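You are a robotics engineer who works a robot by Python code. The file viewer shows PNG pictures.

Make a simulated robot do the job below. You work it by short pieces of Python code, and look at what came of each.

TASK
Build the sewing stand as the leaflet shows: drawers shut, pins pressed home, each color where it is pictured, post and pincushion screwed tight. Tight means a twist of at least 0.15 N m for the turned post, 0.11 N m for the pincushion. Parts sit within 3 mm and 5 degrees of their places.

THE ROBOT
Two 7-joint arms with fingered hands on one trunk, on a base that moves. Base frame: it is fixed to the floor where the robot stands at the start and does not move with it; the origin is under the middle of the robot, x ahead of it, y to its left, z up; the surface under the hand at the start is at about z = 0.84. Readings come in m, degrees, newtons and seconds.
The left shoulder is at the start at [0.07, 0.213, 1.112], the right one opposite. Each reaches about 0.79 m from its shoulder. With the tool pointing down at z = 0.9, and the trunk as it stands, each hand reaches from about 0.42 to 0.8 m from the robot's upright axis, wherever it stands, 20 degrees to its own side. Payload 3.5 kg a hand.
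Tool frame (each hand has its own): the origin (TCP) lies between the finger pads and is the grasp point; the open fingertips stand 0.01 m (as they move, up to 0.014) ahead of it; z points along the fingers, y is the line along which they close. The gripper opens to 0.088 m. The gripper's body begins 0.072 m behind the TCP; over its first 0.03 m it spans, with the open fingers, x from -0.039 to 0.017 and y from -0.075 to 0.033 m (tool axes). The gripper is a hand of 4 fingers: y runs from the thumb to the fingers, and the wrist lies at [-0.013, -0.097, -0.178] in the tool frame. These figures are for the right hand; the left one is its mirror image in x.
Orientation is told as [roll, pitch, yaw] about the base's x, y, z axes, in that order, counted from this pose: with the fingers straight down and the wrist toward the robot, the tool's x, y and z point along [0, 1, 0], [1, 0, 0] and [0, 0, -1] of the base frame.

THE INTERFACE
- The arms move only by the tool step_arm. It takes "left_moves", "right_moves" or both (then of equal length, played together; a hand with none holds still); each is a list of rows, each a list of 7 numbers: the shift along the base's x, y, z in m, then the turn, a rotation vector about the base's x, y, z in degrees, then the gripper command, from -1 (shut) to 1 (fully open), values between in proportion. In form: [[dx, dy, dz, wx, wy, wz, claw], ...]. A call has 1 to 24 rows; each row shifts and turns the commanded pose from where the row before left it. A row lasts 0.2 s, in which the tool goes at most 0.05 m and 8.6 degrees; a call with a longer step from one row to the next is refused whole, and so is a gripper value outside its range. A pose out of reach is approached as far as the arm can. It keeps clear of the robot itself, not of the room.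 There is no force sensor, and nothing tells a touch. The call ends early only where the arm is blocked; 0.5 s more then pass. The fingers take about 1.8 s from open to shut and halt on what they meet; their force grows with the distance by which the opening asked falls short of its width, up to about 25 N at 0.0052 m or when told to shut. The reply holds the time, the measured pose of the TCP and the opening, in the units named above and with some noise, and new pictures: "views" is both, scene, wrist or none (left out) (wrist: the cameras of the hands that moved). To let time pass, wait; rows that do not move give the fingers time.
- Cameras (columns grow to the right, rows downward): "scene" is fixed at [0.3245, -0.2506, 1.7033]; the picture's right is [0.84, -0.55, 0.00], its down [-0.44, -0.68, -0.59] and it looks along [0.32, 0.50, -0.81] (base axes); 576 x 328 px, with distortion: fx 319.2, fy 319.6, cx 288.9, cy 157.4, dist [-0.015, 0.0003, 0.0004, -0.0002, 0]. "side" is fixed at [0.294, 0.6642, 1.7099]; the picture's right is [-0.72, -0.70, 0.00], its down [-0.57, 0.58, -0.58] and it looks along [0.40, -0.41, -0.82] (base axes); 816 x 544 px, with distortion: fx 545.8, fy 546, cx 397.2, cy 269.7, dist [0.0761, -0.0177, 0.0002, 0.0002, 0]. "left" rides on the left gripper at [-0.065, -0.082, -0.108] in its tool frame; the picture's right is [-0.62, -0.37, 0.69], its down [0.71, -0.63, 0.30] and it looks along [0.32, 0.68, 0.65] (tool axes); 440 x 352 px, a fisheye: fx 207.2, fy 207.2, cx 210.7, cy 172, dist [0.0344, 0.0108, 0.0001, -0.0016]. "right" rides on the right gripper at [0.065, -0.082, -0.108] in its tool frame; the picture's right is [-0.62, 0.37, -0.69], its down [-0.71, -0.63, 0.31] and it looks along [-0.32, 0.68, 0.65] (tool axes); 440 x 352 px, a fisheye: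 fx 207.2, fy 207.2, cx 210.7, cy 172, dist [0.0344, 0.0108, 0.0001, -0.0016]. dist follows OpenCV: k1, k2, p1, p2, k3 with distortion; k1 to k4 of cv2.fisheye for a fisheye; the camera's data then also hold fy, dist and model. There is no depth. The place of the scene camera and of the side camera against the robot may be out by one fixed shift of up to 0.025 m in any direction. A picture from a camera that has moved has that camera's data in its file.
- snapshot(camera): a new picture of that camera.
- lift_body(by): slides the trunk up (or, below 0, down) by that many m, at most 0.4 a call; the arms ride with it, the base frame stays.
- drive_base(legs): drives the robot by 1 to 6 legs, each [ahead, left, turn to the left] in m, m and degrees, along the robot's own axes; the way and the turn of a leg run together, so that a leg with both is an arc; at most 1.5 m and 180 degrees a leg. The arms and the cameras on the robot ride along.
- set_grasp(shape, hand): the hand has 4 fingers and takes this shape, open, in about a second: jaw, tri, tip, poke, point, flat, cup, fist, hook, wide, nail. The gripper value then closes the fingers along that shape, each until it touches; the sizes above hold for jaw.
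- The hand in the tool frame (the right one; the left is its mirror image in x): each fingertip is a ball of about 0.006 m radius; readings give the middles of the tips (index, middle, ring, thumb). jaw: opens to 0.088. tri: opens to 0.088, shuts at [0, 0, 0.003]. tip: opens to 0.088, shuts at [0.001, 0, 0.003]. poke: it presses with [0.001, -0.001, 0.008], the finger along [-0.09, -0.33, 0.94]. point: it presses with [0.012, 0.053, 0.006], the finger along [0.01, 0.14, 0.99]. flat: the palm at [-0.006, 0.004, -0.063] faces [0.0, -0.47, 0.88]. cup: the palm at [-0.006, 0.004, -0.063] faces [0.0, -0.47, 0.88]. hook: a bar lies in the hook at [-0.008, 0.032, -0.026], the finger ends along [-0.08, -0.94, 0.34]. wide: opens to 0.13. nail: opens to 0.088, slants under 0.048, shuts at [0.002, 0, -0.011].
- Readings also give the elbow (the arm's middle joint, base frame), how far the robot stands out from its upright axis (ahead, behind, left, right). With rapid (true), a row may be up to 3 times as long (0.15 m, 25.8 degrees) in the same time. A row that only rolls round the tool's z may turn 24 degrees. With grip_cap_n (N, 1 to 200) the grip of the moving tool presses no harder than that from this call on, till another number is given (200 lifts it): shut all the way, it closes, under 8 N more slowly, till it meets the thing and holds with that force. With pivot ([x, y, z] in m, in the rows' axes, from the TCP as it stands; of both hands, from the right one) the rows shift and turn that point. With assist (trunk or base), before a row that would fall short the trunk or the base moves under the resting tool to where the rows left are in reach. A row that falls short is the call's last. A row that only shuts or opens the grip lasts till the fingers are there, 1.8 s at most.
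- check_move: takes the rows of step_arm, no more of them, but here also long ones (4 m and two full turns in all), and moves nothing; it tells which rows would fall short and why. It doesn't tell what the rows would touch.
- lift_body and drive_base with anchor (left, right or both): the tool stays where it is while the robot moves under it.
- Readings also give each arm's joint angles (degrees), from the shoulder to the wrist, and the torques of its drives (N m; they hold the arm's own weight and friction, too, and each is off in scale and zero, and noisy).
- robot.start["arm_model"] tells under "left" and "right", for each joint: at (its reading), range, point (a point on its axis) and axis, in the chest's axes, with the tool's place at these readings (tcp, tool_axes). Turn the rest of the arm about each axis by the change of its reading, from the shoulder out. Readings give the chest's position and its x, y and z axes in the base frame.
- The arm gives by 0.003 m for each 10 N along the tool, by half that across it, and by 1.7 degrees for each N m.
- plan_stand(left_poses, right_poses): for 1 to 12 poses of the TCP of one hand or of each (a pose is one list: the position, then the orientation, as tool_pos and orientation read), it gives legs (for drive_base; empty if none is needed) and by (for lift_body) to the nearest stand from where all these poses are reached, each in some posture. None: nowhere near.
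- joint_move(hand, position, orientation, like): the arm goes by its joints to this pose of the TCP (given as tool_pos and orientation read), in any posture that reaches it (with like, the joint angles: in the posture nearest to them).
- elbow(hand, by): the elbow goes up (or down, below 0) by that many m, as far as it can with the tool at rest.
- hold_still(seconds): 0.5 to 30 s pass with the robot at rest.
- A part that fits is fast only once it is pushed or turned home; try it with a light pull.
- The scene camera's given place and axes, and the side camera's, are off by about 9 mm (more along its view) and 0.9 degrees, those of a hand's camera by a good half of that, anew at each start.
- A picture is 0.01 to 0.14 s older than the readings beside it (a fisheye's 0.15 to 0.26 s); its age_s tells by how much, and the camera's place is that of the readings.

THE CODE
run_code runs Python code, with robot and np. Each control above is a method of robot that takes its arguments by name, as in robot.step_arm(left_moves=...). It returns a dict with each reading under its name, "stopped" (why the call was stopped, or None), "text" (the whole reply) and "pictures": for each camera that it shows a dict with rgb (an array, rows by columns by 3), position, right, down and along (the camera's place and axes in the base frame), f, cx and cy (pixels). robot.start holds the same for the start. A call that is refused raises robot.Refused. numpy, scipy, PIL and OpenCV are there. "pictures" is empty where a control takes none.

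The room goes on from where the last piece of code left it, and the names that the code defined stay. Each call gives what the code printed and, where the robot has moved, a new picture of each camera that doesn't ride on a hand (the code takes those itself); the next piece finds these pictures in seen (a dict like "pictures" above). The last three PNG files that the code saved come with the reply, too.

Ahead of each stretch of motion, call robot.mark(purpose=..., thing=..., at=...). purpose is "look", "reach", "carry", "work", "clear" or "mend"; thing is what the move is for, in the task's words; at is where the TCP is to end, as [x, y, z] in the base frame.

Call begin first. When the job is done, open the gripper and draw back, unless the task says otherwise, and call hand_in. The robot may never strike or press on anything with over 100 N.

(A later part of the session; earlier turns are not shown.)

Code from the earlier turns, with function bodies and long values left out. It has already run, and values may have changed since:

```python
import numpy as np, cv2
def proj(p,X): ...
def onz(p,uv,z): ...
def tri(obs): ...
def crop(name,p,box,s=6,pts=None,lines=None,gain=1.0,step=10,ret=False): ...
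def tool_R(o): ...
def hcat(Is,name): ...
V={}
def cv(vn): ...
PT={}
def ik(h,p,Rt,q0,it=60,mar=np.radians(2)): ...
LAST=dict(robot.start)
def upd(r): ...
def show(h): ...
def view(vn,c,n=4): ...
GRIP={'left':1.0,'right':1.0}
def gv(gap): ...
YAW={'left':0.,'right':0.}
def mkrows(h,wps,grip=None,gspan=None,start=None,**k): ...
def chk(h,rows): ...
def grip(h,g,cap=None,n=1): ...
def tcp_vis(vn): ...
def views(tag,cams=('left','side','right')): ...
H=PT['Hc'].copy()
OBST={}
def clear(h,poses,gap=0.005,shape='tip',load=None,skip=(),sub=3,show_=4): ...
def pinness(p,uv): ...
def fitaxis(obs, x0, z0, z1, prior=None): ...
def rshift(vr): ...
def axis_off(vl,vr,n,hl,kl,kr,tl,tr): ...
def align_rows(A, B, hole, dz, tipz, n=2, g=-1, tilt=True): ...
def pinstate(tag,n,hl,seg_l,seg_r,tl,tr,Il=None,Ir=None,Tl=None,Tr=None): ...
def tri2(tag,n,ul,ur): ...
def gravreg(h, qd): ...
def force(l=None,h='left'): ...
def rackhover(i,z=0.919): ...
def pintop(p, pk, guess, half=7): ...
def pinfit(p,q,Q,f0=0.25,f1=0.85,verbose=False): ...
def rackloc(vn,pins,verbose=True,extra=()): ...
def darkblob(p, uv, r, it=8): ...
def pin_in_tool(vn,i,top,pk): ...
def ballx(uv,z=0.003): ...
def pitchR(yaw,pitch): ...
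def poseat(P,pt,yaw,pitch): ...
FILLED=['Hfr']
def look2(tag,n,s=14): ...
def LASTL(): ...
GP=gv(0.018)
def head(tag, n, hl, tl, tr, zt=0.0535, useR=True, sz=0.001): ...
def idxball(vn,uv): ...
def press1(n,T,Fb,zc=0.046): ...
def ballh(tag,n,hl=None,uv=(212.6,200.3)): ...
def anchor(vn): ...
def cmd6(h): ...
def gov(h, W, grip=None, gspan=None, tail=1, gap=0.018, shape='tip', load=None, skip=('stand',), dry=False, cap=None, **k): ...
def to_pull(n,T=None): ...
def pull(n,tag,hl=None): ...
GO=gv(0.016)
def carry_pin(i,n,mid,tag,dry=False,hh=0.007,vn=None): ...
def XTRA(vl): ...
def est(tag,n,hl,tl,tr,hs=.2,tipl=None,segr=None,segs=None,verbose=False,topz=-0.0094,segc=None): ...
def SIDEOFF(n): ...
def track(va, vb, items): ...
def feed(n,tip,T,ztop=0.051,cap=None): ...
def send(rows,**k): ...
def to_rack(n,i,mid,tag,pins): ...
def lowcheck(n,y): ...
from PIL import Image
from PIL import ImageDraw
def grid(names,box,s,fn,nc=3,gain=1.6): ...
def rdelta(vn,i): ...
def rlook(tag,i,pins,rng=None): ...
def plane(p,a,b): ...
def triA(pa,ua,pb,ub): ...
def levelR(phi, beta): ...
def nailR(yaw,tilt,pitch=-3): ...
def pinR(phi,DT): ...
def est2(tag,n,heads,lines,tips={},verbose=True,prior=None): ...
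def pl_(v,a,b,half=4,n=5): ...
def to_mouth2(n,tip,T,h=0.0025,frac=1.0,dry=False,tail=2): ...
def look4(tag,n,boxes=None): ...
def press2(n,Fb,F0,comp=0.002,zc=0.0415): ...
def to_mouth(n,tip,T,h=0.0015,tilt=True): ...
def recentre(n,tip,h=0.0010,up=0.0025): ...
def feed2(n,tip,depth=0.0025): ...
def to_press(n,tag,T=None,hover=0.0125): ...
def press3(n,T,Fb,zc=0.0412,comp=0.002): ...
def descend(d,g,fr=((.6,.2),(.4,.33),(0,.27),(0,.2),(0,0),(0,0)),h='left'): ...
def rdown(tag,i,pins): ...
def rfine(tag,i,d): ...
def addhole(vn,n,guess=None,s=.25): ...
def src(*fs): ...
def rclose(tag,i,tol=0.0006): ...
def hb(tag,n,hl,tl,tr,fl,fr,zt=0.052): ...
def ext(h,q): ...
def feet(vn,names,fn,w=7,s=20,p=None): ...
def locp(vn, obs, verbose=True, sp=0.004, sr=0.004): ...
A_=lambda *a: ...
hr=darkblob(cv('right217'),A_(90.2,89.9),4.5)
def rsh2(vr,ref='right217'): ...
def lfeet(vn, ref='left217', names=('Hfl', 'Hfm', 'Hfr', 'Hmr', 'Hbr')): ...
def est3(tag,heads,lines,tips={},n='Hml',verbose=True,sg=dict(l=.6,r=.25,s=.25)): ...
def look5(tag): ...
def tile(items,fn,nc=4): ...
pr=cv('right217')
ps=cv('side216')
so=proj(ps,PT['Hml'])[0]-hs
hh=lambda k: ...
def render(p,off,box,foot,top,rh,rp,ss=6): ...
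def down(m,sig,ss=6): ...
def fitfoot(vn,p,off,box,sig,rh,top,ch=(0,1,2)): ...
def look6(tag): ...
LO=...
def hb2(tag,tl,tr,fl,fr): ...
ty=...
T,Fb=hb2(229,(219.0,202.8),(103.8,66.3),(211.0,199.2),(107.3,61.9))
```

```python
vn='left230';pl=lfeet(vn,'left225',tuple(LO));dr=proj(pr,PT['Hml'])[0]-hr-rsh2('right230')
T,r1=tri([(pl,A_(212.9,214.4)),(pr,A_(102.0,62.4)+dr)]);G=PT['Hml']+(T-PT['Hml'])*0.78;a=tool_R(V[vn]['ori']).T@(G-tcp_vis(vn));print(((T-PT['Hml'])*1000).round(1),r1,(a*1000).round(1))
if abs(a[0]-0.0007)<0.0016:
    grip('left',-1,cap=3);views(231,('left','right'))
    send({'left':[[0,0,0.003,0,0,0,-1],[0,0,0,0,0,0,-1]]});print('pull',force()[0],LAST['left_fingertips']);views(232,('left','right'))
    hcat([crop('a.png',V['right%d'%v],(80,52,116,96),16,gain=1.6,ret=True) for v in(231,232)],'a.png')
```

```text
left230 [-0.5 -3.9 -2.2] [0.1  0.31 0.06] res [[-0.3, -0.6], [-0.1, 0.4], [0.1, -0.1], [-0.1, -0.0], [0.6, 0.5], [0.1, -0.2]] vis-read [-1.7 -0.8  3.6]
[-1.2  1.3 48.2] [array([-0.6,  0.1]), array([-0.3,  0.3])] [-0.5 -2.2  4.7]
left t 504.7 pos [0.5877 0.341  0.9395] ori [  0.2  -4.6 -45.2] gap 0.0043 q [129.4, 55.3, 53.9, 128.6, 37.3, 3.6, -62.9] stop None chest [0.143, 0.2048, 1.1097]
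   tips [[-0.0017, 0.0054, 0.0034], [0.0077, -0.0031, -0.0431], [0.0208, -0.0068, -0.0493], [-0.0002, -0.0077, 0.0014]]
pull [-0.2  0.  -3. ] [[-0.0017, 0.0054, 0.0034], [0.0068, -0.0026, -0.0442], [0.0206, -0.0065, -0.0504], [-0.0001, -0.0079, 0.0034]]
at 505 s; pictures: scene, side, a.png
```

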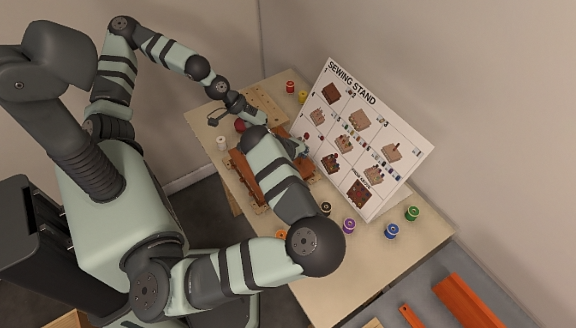

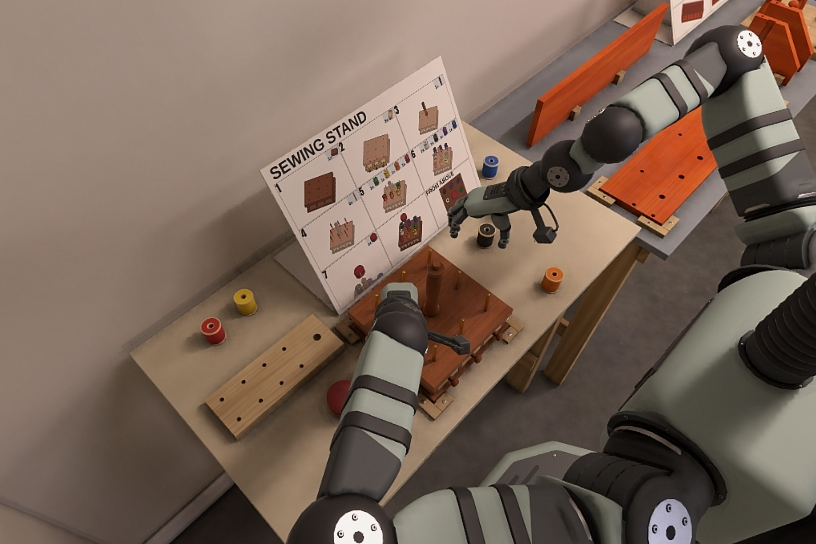

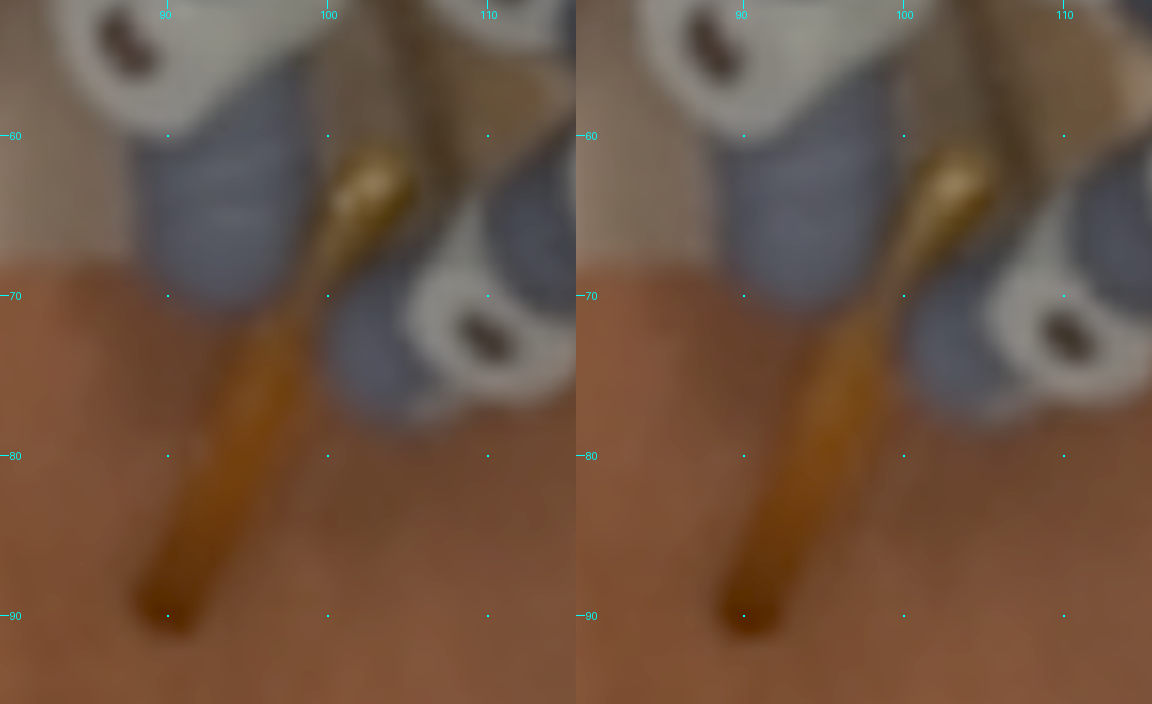

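```python
FILLED.append('Hml');OBST['Pml']=(PT['Hml'][:2],0.0035,H[2]+0.051)
best={}
for k in V:
    if not k.startswith(('left','right')) or 'tcp' not in V[k]: continue
    c=cv(k)
    for s_ in('Sgreen','Syellow','Sorange','Sred','Swhite','Sblack','Spurple','Sblue'):
        u=proj(c,PT[s_])[0];d_=np.linalg.norm(c['position']-PT[s_])
        if np.hypot(u[0]-211,u[1]-172)<185 and 25<u[1]<325 and not(u[0]<245 and u[1]>135): best.setdefault(s_,[]).append((round(d_,3),k,u.round()))
items=[]
for s_,l in best.items():
    l.sort(key=lambda x:x[0]);print(s_,l[:3]);k=l[0][1];items.append((k,proj(cv(k),PT[s_]-[0,0,0.018])[0],32,5))
tile(items,'a.png')
hcat([crop('b.png',V['side207'],(430,165,480,222),14,gain=1.0,ret=True),crop('b.png',V['left217'],(225,80,310,180),8,gain=1.0,ret=True)],'b.png')
```

```text
Syellow [(np.float64(0.244), 'left169', array([218., 107.])), (np.float64(0.244), 'left170', array([218., 107.])), (np.float64(0.245), 'left188', array([241.,  80.]))]
Sred [(np.float64(0.236), 'left117', array([227., 103.])), (np.float64(0.236), 'left118', array([227., 103.])), (np.float64(0.237), 'left119', array([228., 103.]))]
Swhite [(np.float64(0.291), 'left39', array([366.,  97.])), (np.float64(0.292), 'left40', array([364.,  97.])), (np.float64(0.314), 'right22', array([294., 162.]))]
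Sgreen [(np.float64(0.377), 'right3', array([337., 289.])), (np.float64(0.377), 'right4', array([337., 289.])), (np.float64(0.398), 'right2', array([304., 289.]))]
Sorange [(np.float64(0.228), 'left78', array([356.,  85.])), (np.float64(0.229), 'left67', array([353.,  93.])), (np.float64(0.229), 'left79', array([358.,  84.]))]
Sblack [(np.float64(0.248), 'left91', array([313.,  80.])), (np.float64(0.249), 'left92', array([315.,  80.])), (np.float64(0.25), 'left90', array([312.,  83.]))]
Spurple [(np.float64(0.278), 'right3', array([300., 181.])), (np.float64(0.278), 'right4', array([300., 181.])), (np.float64(0.304), 'left91', array([326.,  33.]))]
Sblue [(np.float64(0.296), 'right4', array([321., 270.])), (np.float64(0.297), 'right3', array([321., 270.])), (np.float64(0.323), 'right2', array([282., 271.]))]
at 505 s; pictures: a.png, b.png
```

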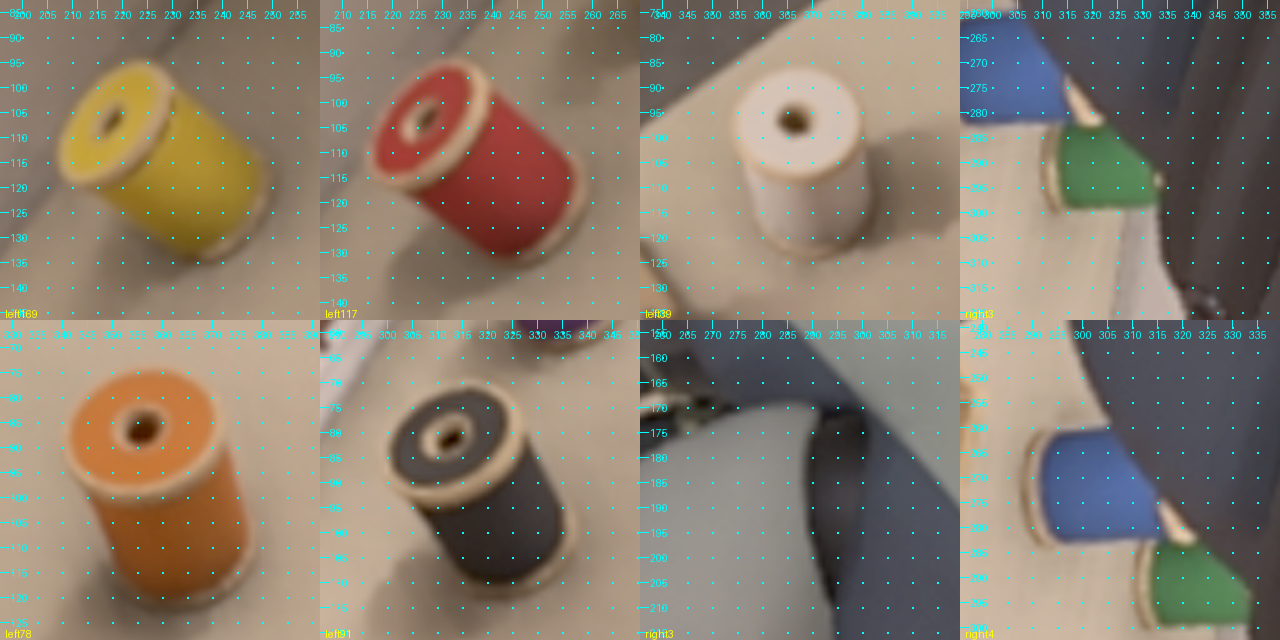

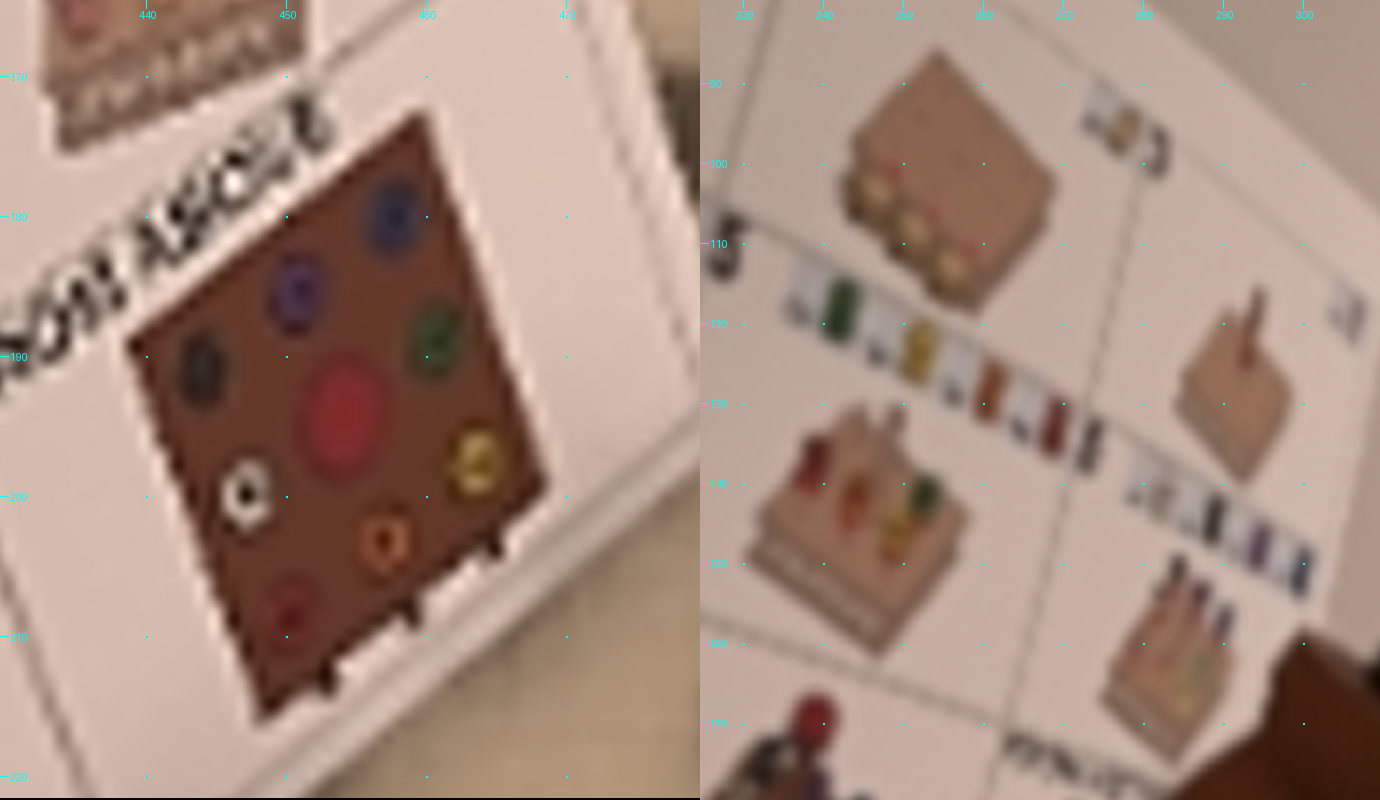

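```python
import io,contextlib
PLAN=[('green','right','Hmr'),('yellow','left','Hfr'),('orange','right','Hfm'),('red','left','Hfl'),('white','left','Hml'),('black','right','Hbl'),('purple','right','Hbm'),('blue','right','Hbr')]
def qclear(*a,**k):
    with contextlib.redirect_stdout(io.StringIO()): return clear(*a,**k)
CH=np.array(LAST['chest position']);Q0=np.radians([125,45,55,110,40,0,-40])
def reach(h,p6,q0=Q0):
    q,e=ik(h,p6[:3]-CH,tool_R(p6[3:]),q0,80,mar=np.radians(5));return q,e
O0=dict(OBST)
for col,h,n in PLAN:
    row=[]
    for yaw in (range(-60,121,15) if h=='right' else range(-120,61,15)):
        a=np.r_[PT[n]+[0,0,0.032],0,0,yaw];b=a+[0,0,0.065,0,0,0]
        c=qclear(h,[a,b],gap=0.040,shape='tri',skip=('stand','P'+n[1:],'S'+col));qa,ea=reach(h,a);qb,eb=reach(h,b)
        row.append('%d:%d%s%s'%(yaw,round(c[0][1][0]*1000),c[0][0][:3],'' if max(ea,eb)<1e-3 else 'X'))
    print(col,h,n,' '.join(row));row=[]
    for yaw in (range(-60,121,15) if h=='right' else range(-120,61,15)):
        a=np.r_[PT['S'+col]-[0,0,0.009],0,0,yaw];b=a+[0,0,0.06,0,0,0]
        c=qclear(h,[a,b],gap=0.050,shape='tri',skip=('S'+col,));qa,ea=reach(h,a);qb,eb=reach(h,b)
        row.append('%d:%d%s%s'%(yaw,round(c[0][1][0]*1000),c[0][0][:3],'' if max(ea,eb)<1e-3 else 'X'))
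    print('   pick',' '.join(row))
    OBST['S'+col]=(PT[n][:2],0.0165,H[2]+0.042)
OBST.clear();OBST.update(O0)
```

```text
green right Hmr -60:1posX -45:13pos -30:20Pbr -15:15Pbr 0:16Pfr 15:15Pbr 30:17Pbr 45:13Pbr 60:9pos 75:4pos 90:5pos 105:3pos 120:7pos
   pick -60:-30lea -45:-17lea -30:-12lea -15:10lea 0:25Sbl 15:26Sbl 30:25lea 45:17leaX 60:12leaX 75:14leaX 90:17leaX 105:7walX 120:-15walX
yellow left Hfr -120:-7stu -105:-4pos -90:9pos -75:14Sgr -60:8Sgr -45:0Sgr -30:3Sgr -15:3Sgr 0:5Sgr 15:3Sgr 30:8Sgr 45:13Pfm 60:17PfmX
   pick -120:-21walX -105:1walX -90:12SreX -75:12SreX -60:16SreX -45:24SreX -30:26Sre -15:23Sre 0:24Sre 15:9lea 30:-17lea 45:-18lea 60:-6lea
orange right Hfm -60:4SyeX -45:0SyeX -30:8SyeX -15:4posX 0:5pos 15:3pos 30:7pos 45:2pos 60:5pos 75:9Sye 90:6Sye 105:9Sye 120:6pos
   pick -60:39SyeX -45:51SyeX -30:73SyeX -15:89SblX 0:89SblX 15:88SblX 30:91SblX 45:84staX 60:79staX 75:76sta 90:77sta 105:76sta 120:78sta
red left Hfl -120:4Sor -105:3Sor -90:5Sor -75:4Sor -60:8Sor -45:13PmlX -30:16PmlX -15:15PmlX 0:16PmlX 15:15PmlX 30:20PmlX 45:23Sor 60:15Sor
   pick -120:-12walX -105:10walX -90:35walX -75:44walX -60:40walX -45:39walX -30:41wal -15:39wal 0:40wal 15:39wal 30:42wal 45:47wal 60:48lea
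white left Hml -120:7pos -105:3pos -90:5pos -75:4pos -60:9pos -45:13Pbl -30:15Sre -15:8Sre 0:6Sre 15:8Sre 30:15Sre 45:13pos 60:1pos
   pick -120:23sta -105:21sta -90:21sta -75:21sta -60:23sta -45:28staX -30:23cusX -15:23cusX 0:22cusX 15:22cusX 30:22cusX 45:25cusX 60:19PflX
black right Hbl -60:15SwhX -45:13PbmX -30:15SwhX -15:9SwhX 0:6SwhX 15:-4pos 30:-7stu 45:-4stu 60:2pos 75:3stu 90:3stu 105:19pos 120:25Pbm
   pick -60:16Spu -45:19Spu -30:16Spu -15:21Spu 0:29Spu 15:33Spu 30:31Spu 45:31Spu 60:35Spu 75:28Spu 90:22Spu 105:19Spu 120:20Spu
purple right Hbm -60:6posX -45:-5posX -30:-15stuX -15:-19stu 0:-17stu 15:-10pos 30:1pos 45:14pos 60:8Sbl 75:4Sbl 90:5Sbl 105:3Sbl 120:4Sbl
   pick -60:42lea -45:36lea -30:32lea -15:29lea 0:30lea 15:29lea 30:31lea 45:31lea 60:33lea 75:38lea 90:45lea 105:43lea 120:44lea
blue right Hbr -60:-7stuX -45:-4stuX -30:2pos -15:3stu 0:3stu 15:9Sgr 30:15Sgr 45:16Spu 60:8Spu 75:3Spu 90:5Spu 105:3Spu 120:3Spu
   pick -60:14lea -45:28lea -30:37lea -15:43lea 0:38lea 15:31lea 30:23lea 45:16lea 60:10lea 75:8lea 90:8lea 105:8leaX 120:10leaX
at 505 s; pictures: none, as the robot has not moved
```

```python
hh=lambda k:PT[k]+[0,0,0.0488]
N7=['Hfl','Hfm','Hfr','Hmr','Hbl','Hbm','Hbr']
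def tile2(items,fn,nc=4):
    ims=[]
    for k,u,w,s,lab in items:
        c=np.round(u).astype(int);im=crop(fn,V[k],(c[0]-w,c[1]-w,c[0]+w,c[1]+w),s,gain=1.5,step=2 if w<7 else 5,ret=True,pts=[u]);ImageDraw.Draw(im).text((5,im.height-12),k+' '+lab+' %.1f %.1f'%tuple(u),fill=(255,255,0));ims.append(im)
    W=max(i.width for i in ims);O=Image.new('RGB',(nc*W,((len(ims)-1)//nc+1)*W))
    for i,im in enumerate(ims): O.paste(im,((i%nc)*W,(i//nc)*W))
    O.save(fn)
tile2([('right217',proj(pr,hh(k))[0],6,26,k) for k in N7 if k!='Hbl']+[('left225',proj(cv('left225'),hh(k))[0],6,26,k) for k in('Hbl','Hfr')],'a.png')
tile2([('side216',proj(ps,hh(k))[0]-so,5,31,k) for k in N7],'b.png')
tile2([('side216',proj(ps,PT[k])[0]-so,5,31,k) for k in N7],'c.png')
```

```text
at 505 s; pictures: a.png, b.png, c.png
```

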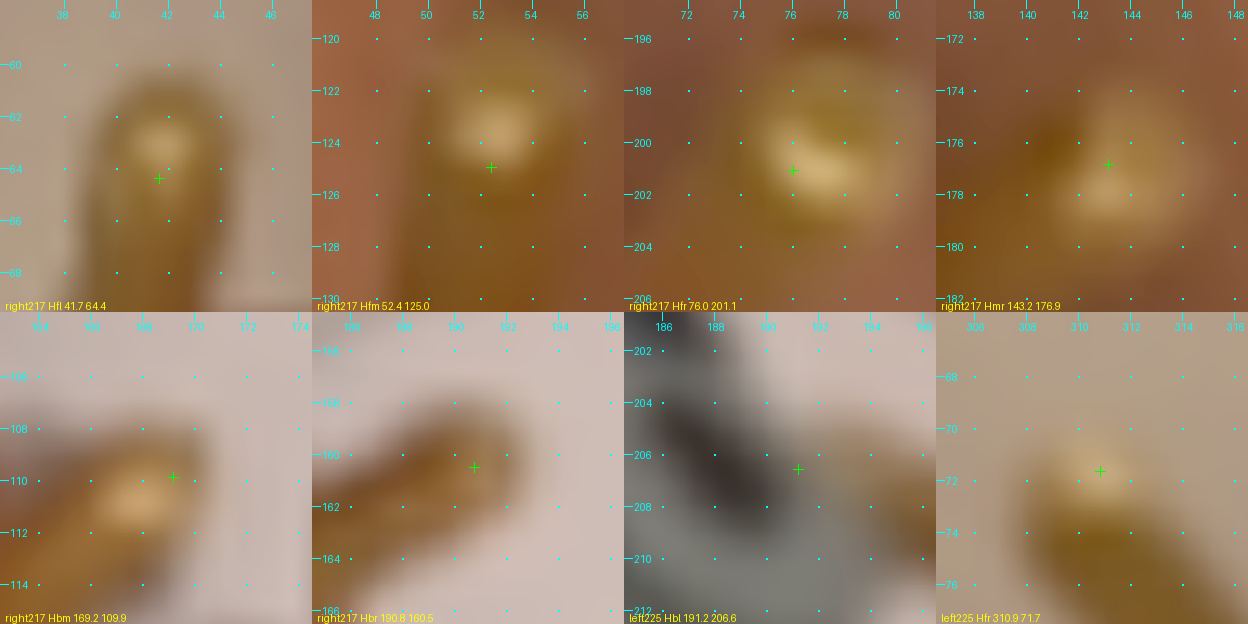

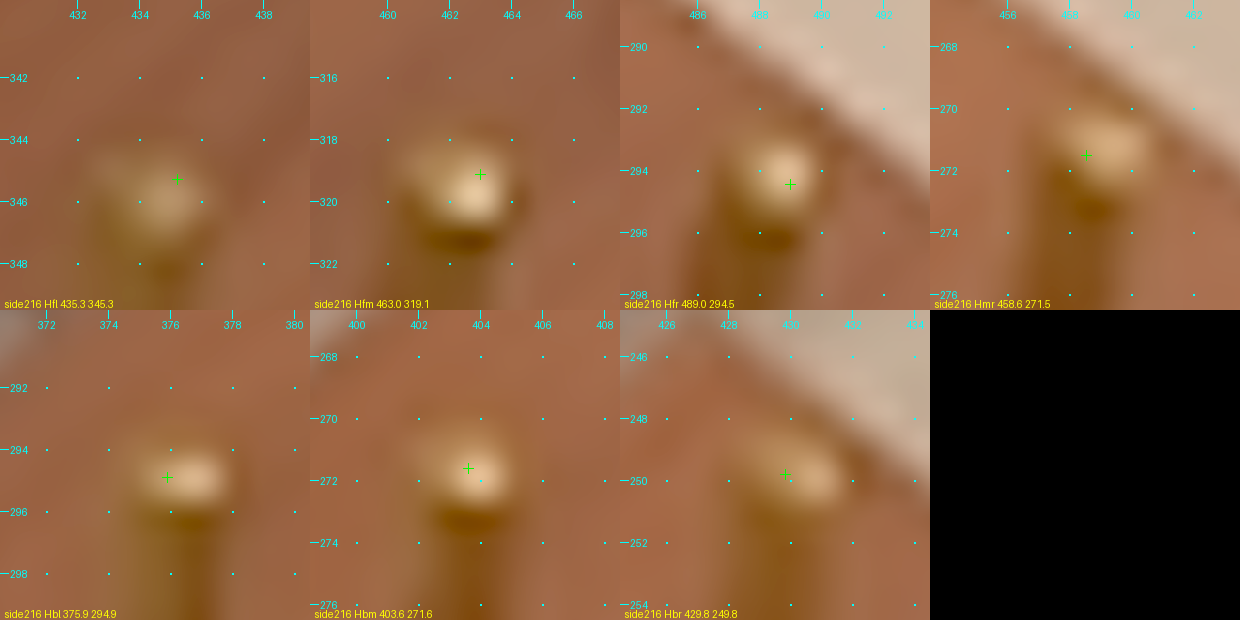

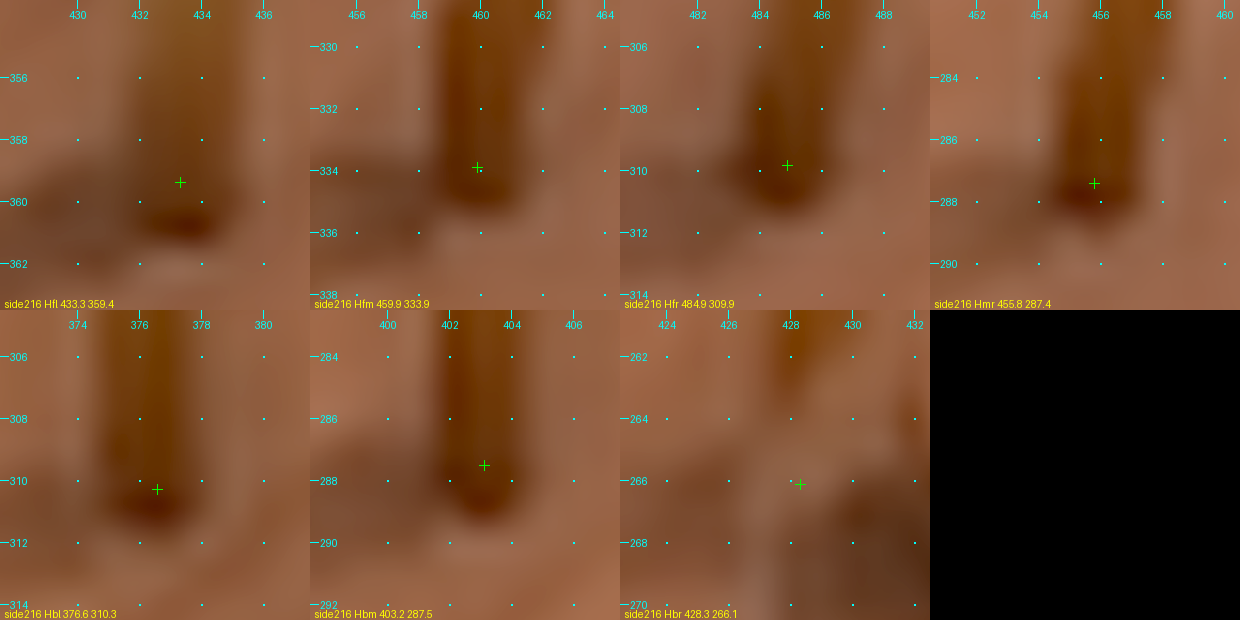

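```python
HP={}
for k,ur,us in[('Hfl',(41.8,63.0),(434.3,345.7)),('Hfm',(52.7,122.7),(462.4,319.6)),('Hfr',(77.4,199.8),(488.5,294.3)),('Hmr',(143.8,177.0),(459.0,271.4)),('Hbm',(168.2,110.1),(403.4,271.6)),('Hbr',(190.6,160.3),(430.0,249.7))]:
    X,res=tri([(pr,A_(*ur)),(ps,A_(*us)+so)]);HP[k]=X;print(k,((X-PT[k])*1000).round(1),res)
HP['Hbl']=onz(ps,A_(376.0,294.9)+so,H[2]+0.0488);print(((HP['Hbl']-PT['Hbl'])*1000).round(1));HP['Hml']=PT['Hml']+[-0.0005,0.0005,0.0485]
# spools from the side and scene pictures of now
for col,h,n in PLAN:
    u=proj(ps,PT['S'+col])[0]-so;b=darkblob(ps,u,3.0) if col!='black' else u;print(col,(b-u).round(1))
ZS=0.8823;GD=0.0085
def spoolpose(P,yaw,pitch,pt): return poseat(np.r_[P[:2],P[2]-GD],pt,yaw,pitch)
CP={'left':A_(0.0,-0.001,0.003),'right':A_(0.0,-0.001,0.003)}
eL=spoolpose(PT['Syellow'],-8,-3,CP['left']);eR=spoolpose(PT['Sgreen'],12,-3,CP['right']);print(eL.round(4),eR.round(4))
s=cmd6('left');WL=[s+[0,0,0.055,0,0,0],np.r_[0.66,0.46,1.0,s[3:]+(eL[3:]-s[3:])*0.6],eL+[-0.01,0,0.06,0,0,0],eL+[0,0,0.03,0,0,0]]
anchor('right217');r=cmd6('right');WR=[np.r_[0.70,-0.06,0.985,r[3:]+(eR[3:]-r[3:])*0.6],eR+[-0.01,-0.003,0.06,0,0,0],eR+[0,0,0.03,0,0,0]]
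rowsL,pL=mkrows('left',WL,start=s,rad=[0.025,0.05,0.02]);clear('left',pL[3:],gap=0.05,shape='tri',skip=(),show_=4)
rowsR,pR=mkrows('right',WR,start=r,rad=[0.06,0.02]);clear('right',pR,gap=0.06,shape='tri',skip=(),show_=4)
clear('left',[eL,eL],gap=0.05,shape='tri',skip=('Syellow',));clear('right',[eR,eR],gap=0.05,shape='tri',skip=('Sgreen',))
print(len(rowsL),len(rowsR),chk('left',rowsL+[[0,0,-0.03,0,0,0,0]])['text'][:100],chk('right',rowsR+[[0,0,-0.03,0,0,0,0]])['text'][:100])
```

```text
Hfl [ 0.4  1.6 49. ] [array([ 0.1, -0. ]), array([0.1, 0.1])]
Hfm [ 0.2  1.6 49.4] [array([-0.3,  0.1]), array([-0.1, -0.1])]
Hfr [ 1.   0.5 49.1] [array([-0.3,  0.2]), array([-0.1, -0.1])]
Hmr [-0.3 -0.4 49.7] [array([-0.3,  0.1]), array([-0.1, -0.2])]
Hbm [ 0.1  0.2 47.9] [array([ 0.6, -0. ]), array([0.1, 0.4])]
Hbr [-0.5  0.1 49.4] [array([0.2, 0. ]), array([0. , 0.1])]
[-0.1 -0.1 48.7]
green [-7.9 -8.1]
yellow [0.2 0.1]
orange [-0.3  0.2]
red [0.1 0.1]
white [ 0.1 -0.1]
black [0. 0.]
purple [0.1 2. ]
blue [-0.1  2.2]
[ 0.8505  0.4784  0.8769  0.     -3.     -8.    ] [ 0.8439 -0.0973  0.8768  0.     -3.     12.    ]
clear [('Syellow', 17, 10.0, [0.0, -0.031, 0.002]), ('wall', 30, 10.0, [0.008, 0.041, -0.01]), ('Sred', 40, 10.0, [0.033, -0.012, -0.01]), ('Pbl', 45, 0.0, [0.008, 0.031, 0.003])]
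clear [('leaflet', 4, 9.0, [0.007, 0.045, -0.01]), ('Sgreen', 19, 13.0, [-0.0, -0.036, 0.002]), ('wall', 33, 13.0, [-0.008, 0.045, -0.01]), ('Sblue', 35, 13.0, [-0.0, -0.036, 0.002])]
clear [('Sred', 23, 0.0, [0.033, -0.012, -0.01]), ('wall', 30, 0.0, [0.008, 0.041, -0.01]), ('leaflet', 54, 0.0, [-0.069, -0.09, -0.116]), ('stand', 86, 0.0, [-0.069, -0.09, -0.116])]
clear [('Sblue', 26, 0.0, [-0.0, -0.038, -0.014]), ('leaflet', 37, 0.0, [0.02, -0.015, -0.11]), ('wall', 37, 0.0, [-0.008, 0.041, -0.01]), ('Spurple', 100, 0.0, [0.069, -0.09, -0.116])]
13 13 every row is in reach
left fingertips at the last pose, as now bent (base frame): [[0.858, 0.478, 0. every row is in reach
right fingertips at the last pose, as now bent (base frame): [[0.88, -0.087, 0
at 505 s; pictures: scene, side
```

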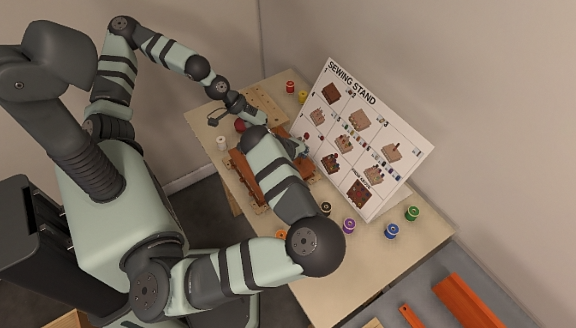

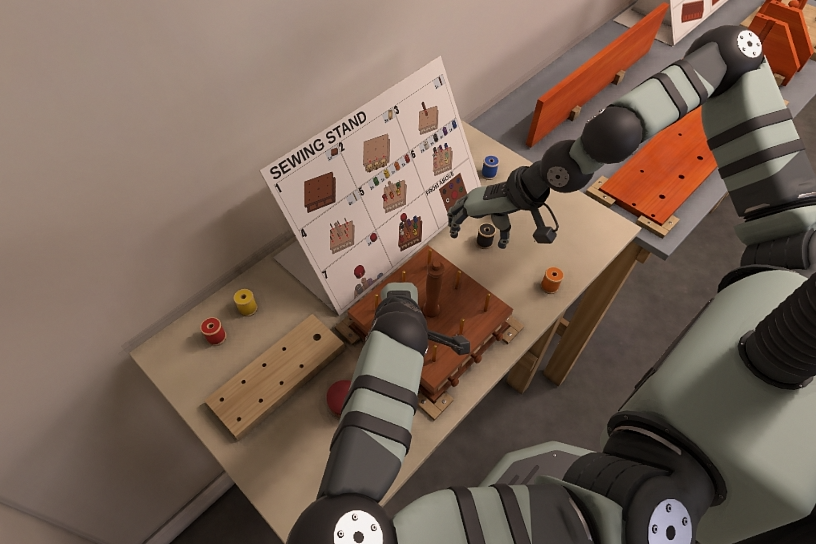

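```python
robot.mark(purpose='clear',thing='pin',at=[0.588,0.341,0.995])
send({'left':[[0,0,0,0,0,0,GO]]})
s=cmd6('left');gov('left',[s+[0,0,0.03,0,0,0],s+[0.01,0.03,0.058,0,0,0]],rad=0.015,tail=0,gap=0.016,skip=('stand','Pml'))
for h in('left','right'): upd(robot.set_grasp(shape='tri',hand=h));GRIP[h]=1
GS=gv(0.052)
s=cmd6('left');WL=[np.r_[0.69,0.47,0.99,s[3:]+(eL[3:]-s[3:])*0.6],eL+[-0.01,0,0.06,0,0,0],eL+[0,0,0.03,0,0,0]]
r=cmd6('right');WR=[np.r_[0.67,-0.115,0.985,r[3:]+(eR[3:]-r[3:])*0.6],eR+[-0.012,-0.012,0.055,0,0,0],eR+[0,0,0.03,0,0,0]]
rowsL,pL=mkrows('left',WL,start=s,rad=[0.05,0.02],grip=GS,gspan=(0,0.5));cL=clear('left',pL,gap=0.06,shape='tri',skip=(),show_=4)
rowsR,pR=mkrows('right',WR,start=r,rad=[0.06,0.02],grip=GS,gspan=(0,0.5));cR=clear('right',pR,gap=0.06,shape='tri',skip=(),show_=4)
if min(cL[0][1][0],cR[0][1][0])>0.012:
    robot.mark(purpose='reach',thing='green spool (right hand), yellow spool (left hand)',at=[round(float(v),3) for v in eR[:3]])
    z=[[0,0,0,0,0,0,GS]]*2;send({'left':rowsL+z,'right':rowsR+z});YAW['left']=-8;YAW['right']=12;show('left');show('right');print(LAST['left_fingertips'],LAST['right_fingertips'])
    views(233,('left','right'))
    def spview(vn,P,fn='a.png',w=45,s=7,ret=True):
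        c=cv(vn);u=proj(c,P-[0,0,0.012])[0].astype(int);a=np.linspace(0,6.3,40);L=[proj(c,P+np.c_[0.016*np.cos(a),0.016*np.sin(a),0*a+z]) for z in(0,-0.041)]
        return crop(fn,V[vn],(u[0]-w,u[1]-w,u[0]+w,u[1]+w),s,gain=1.6,lines=L,pts=proj(c,P),ret=ret)
    hcat([spview('left233',PT['Syellow']),spview('right233',PT['Sgreen'])],'a.png')
```

```text
clear [('Pbl', 15, 0.0, [0.033, 0.037, -0.01]), ('post', 18, 0.0, [-0.02, 0.033, -0.072]), ('stud', 26, 0.0, [-0.02, 0.033, -0.072]), ('Pfl', 36, 0.0, [0.0, -0.028, -0.03])]
left t 508.1 pos [0.5979 0.3703 1.0019] ori [  0.1  -4.1 -45.2] gap 0.0162 q [139.1, 58.4, 55.3, 123.6, 43.8, -9.6, -63.7] stop None chest [0.1431, 0.2046, 1.1097]
clear [('Syellow', 20, 11.0, [0.0, -0.036, 0.002]), ('wall', 26, 11.0, [0.008, 0.045, -0.01]), ('Sred', 40, 11.0, [0.033, -0.012, -0.01]), ('Pbl', 46, 1.7, [-0.007, 0.036, 0.003])]
clear [('Sgreen', 19, 14.0, [-0.0, -0.036, 0.002]), ('leaflet', 33, 14.0, [0.02, -0.003, -0.11]), ('wall', 33, 14.0, [-0.008, 0.045, -0.01]), ('Sblue', 35, 14.0, [-0.0, -0.036, 0.002])]
left t 513.9 pos [0.8526 0.479  0.9058] ori [ 0.  -2.8 -8. ] gap 0.0527 q [107.5, 27.5, 48.9, 52.9, 33.0, -14.2, -57.0] stop None chest [0.144, 0.2037, 1.1063]
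right t 513.9 pos [ 0.8432 -0.1031  0.9051] ori [ 0.2 -3.1 12.2] gap 0.0533 q [100.7, 34.0, 68.7, 48.6, 43.0, -11.9, -77.9] stop None chest [0.144, 0.2037, 1.1063]
[[-0.0077, 0.0319, 0.0044], [0.0082, 0.0314, 0.002], [0.0214, -0.0056, -0.0475], [-0.0003, -0.0317, 0.003]] [[0.0067, 0.0321, 0.0044], [-0.0064, 0.0323, 0.0031], [-0.0212, -0.0061, -0.0458], [-0.0001, -0.0329, 0.0025]]
at 514 s; pictures: scene, side, a.png
```

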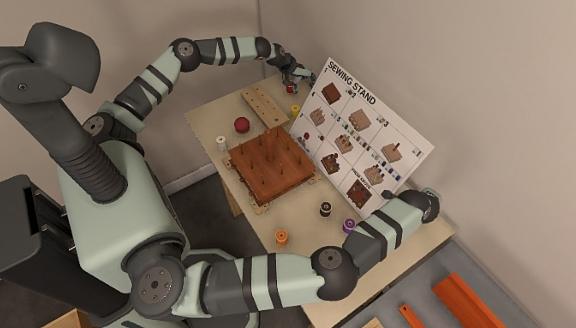

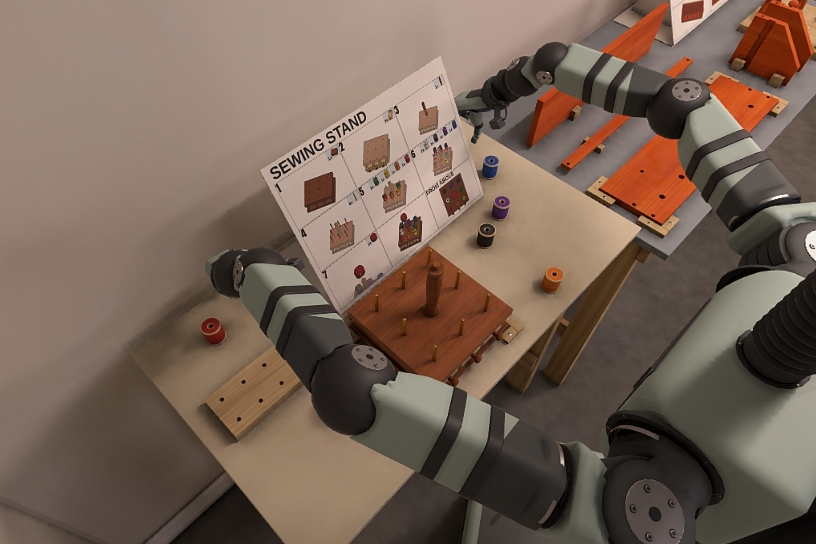

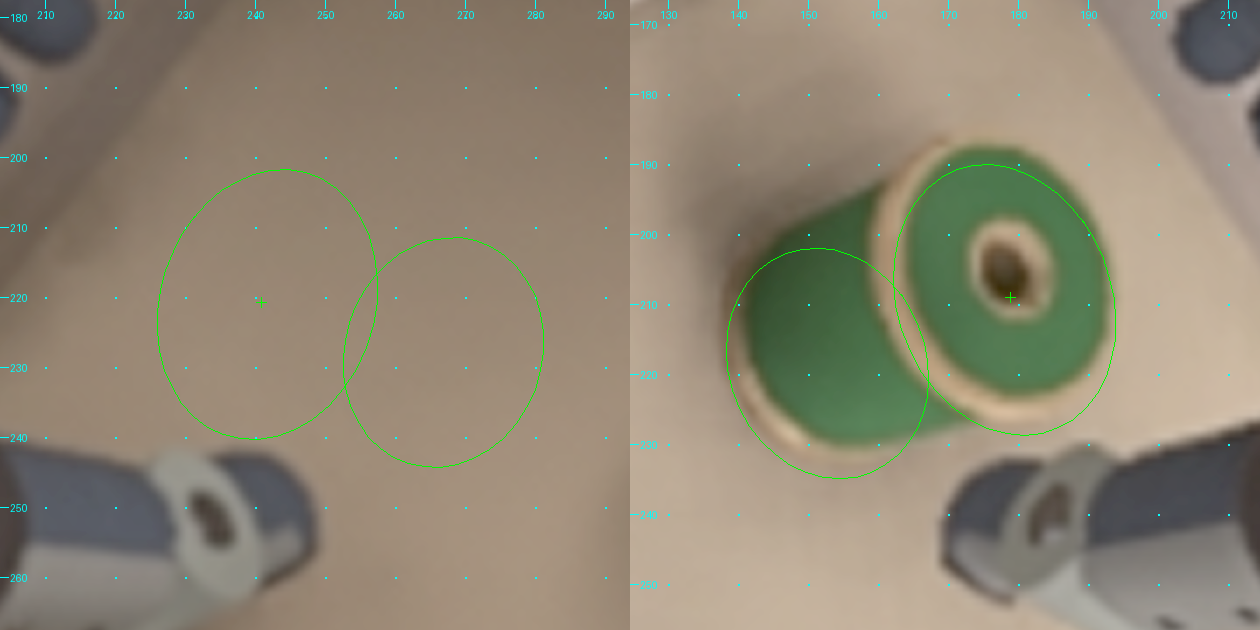

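```python
view('scene233','scene',8);view('side233','side',8)
crop('a.png',V['left233'],(0,0,440,352),3,gain=1.6,step=20)
hcat([crop('b.png',V[k],(265,60,335,130),9,gain=1.4,ret=True) for k in('scene217','scene233')],'b.png')
crop('c.png',V['side233'],(190,230,360,360),7,gain=1.4)
```

```text
at 514 s; pictures: a.png, b.png, c.png
```

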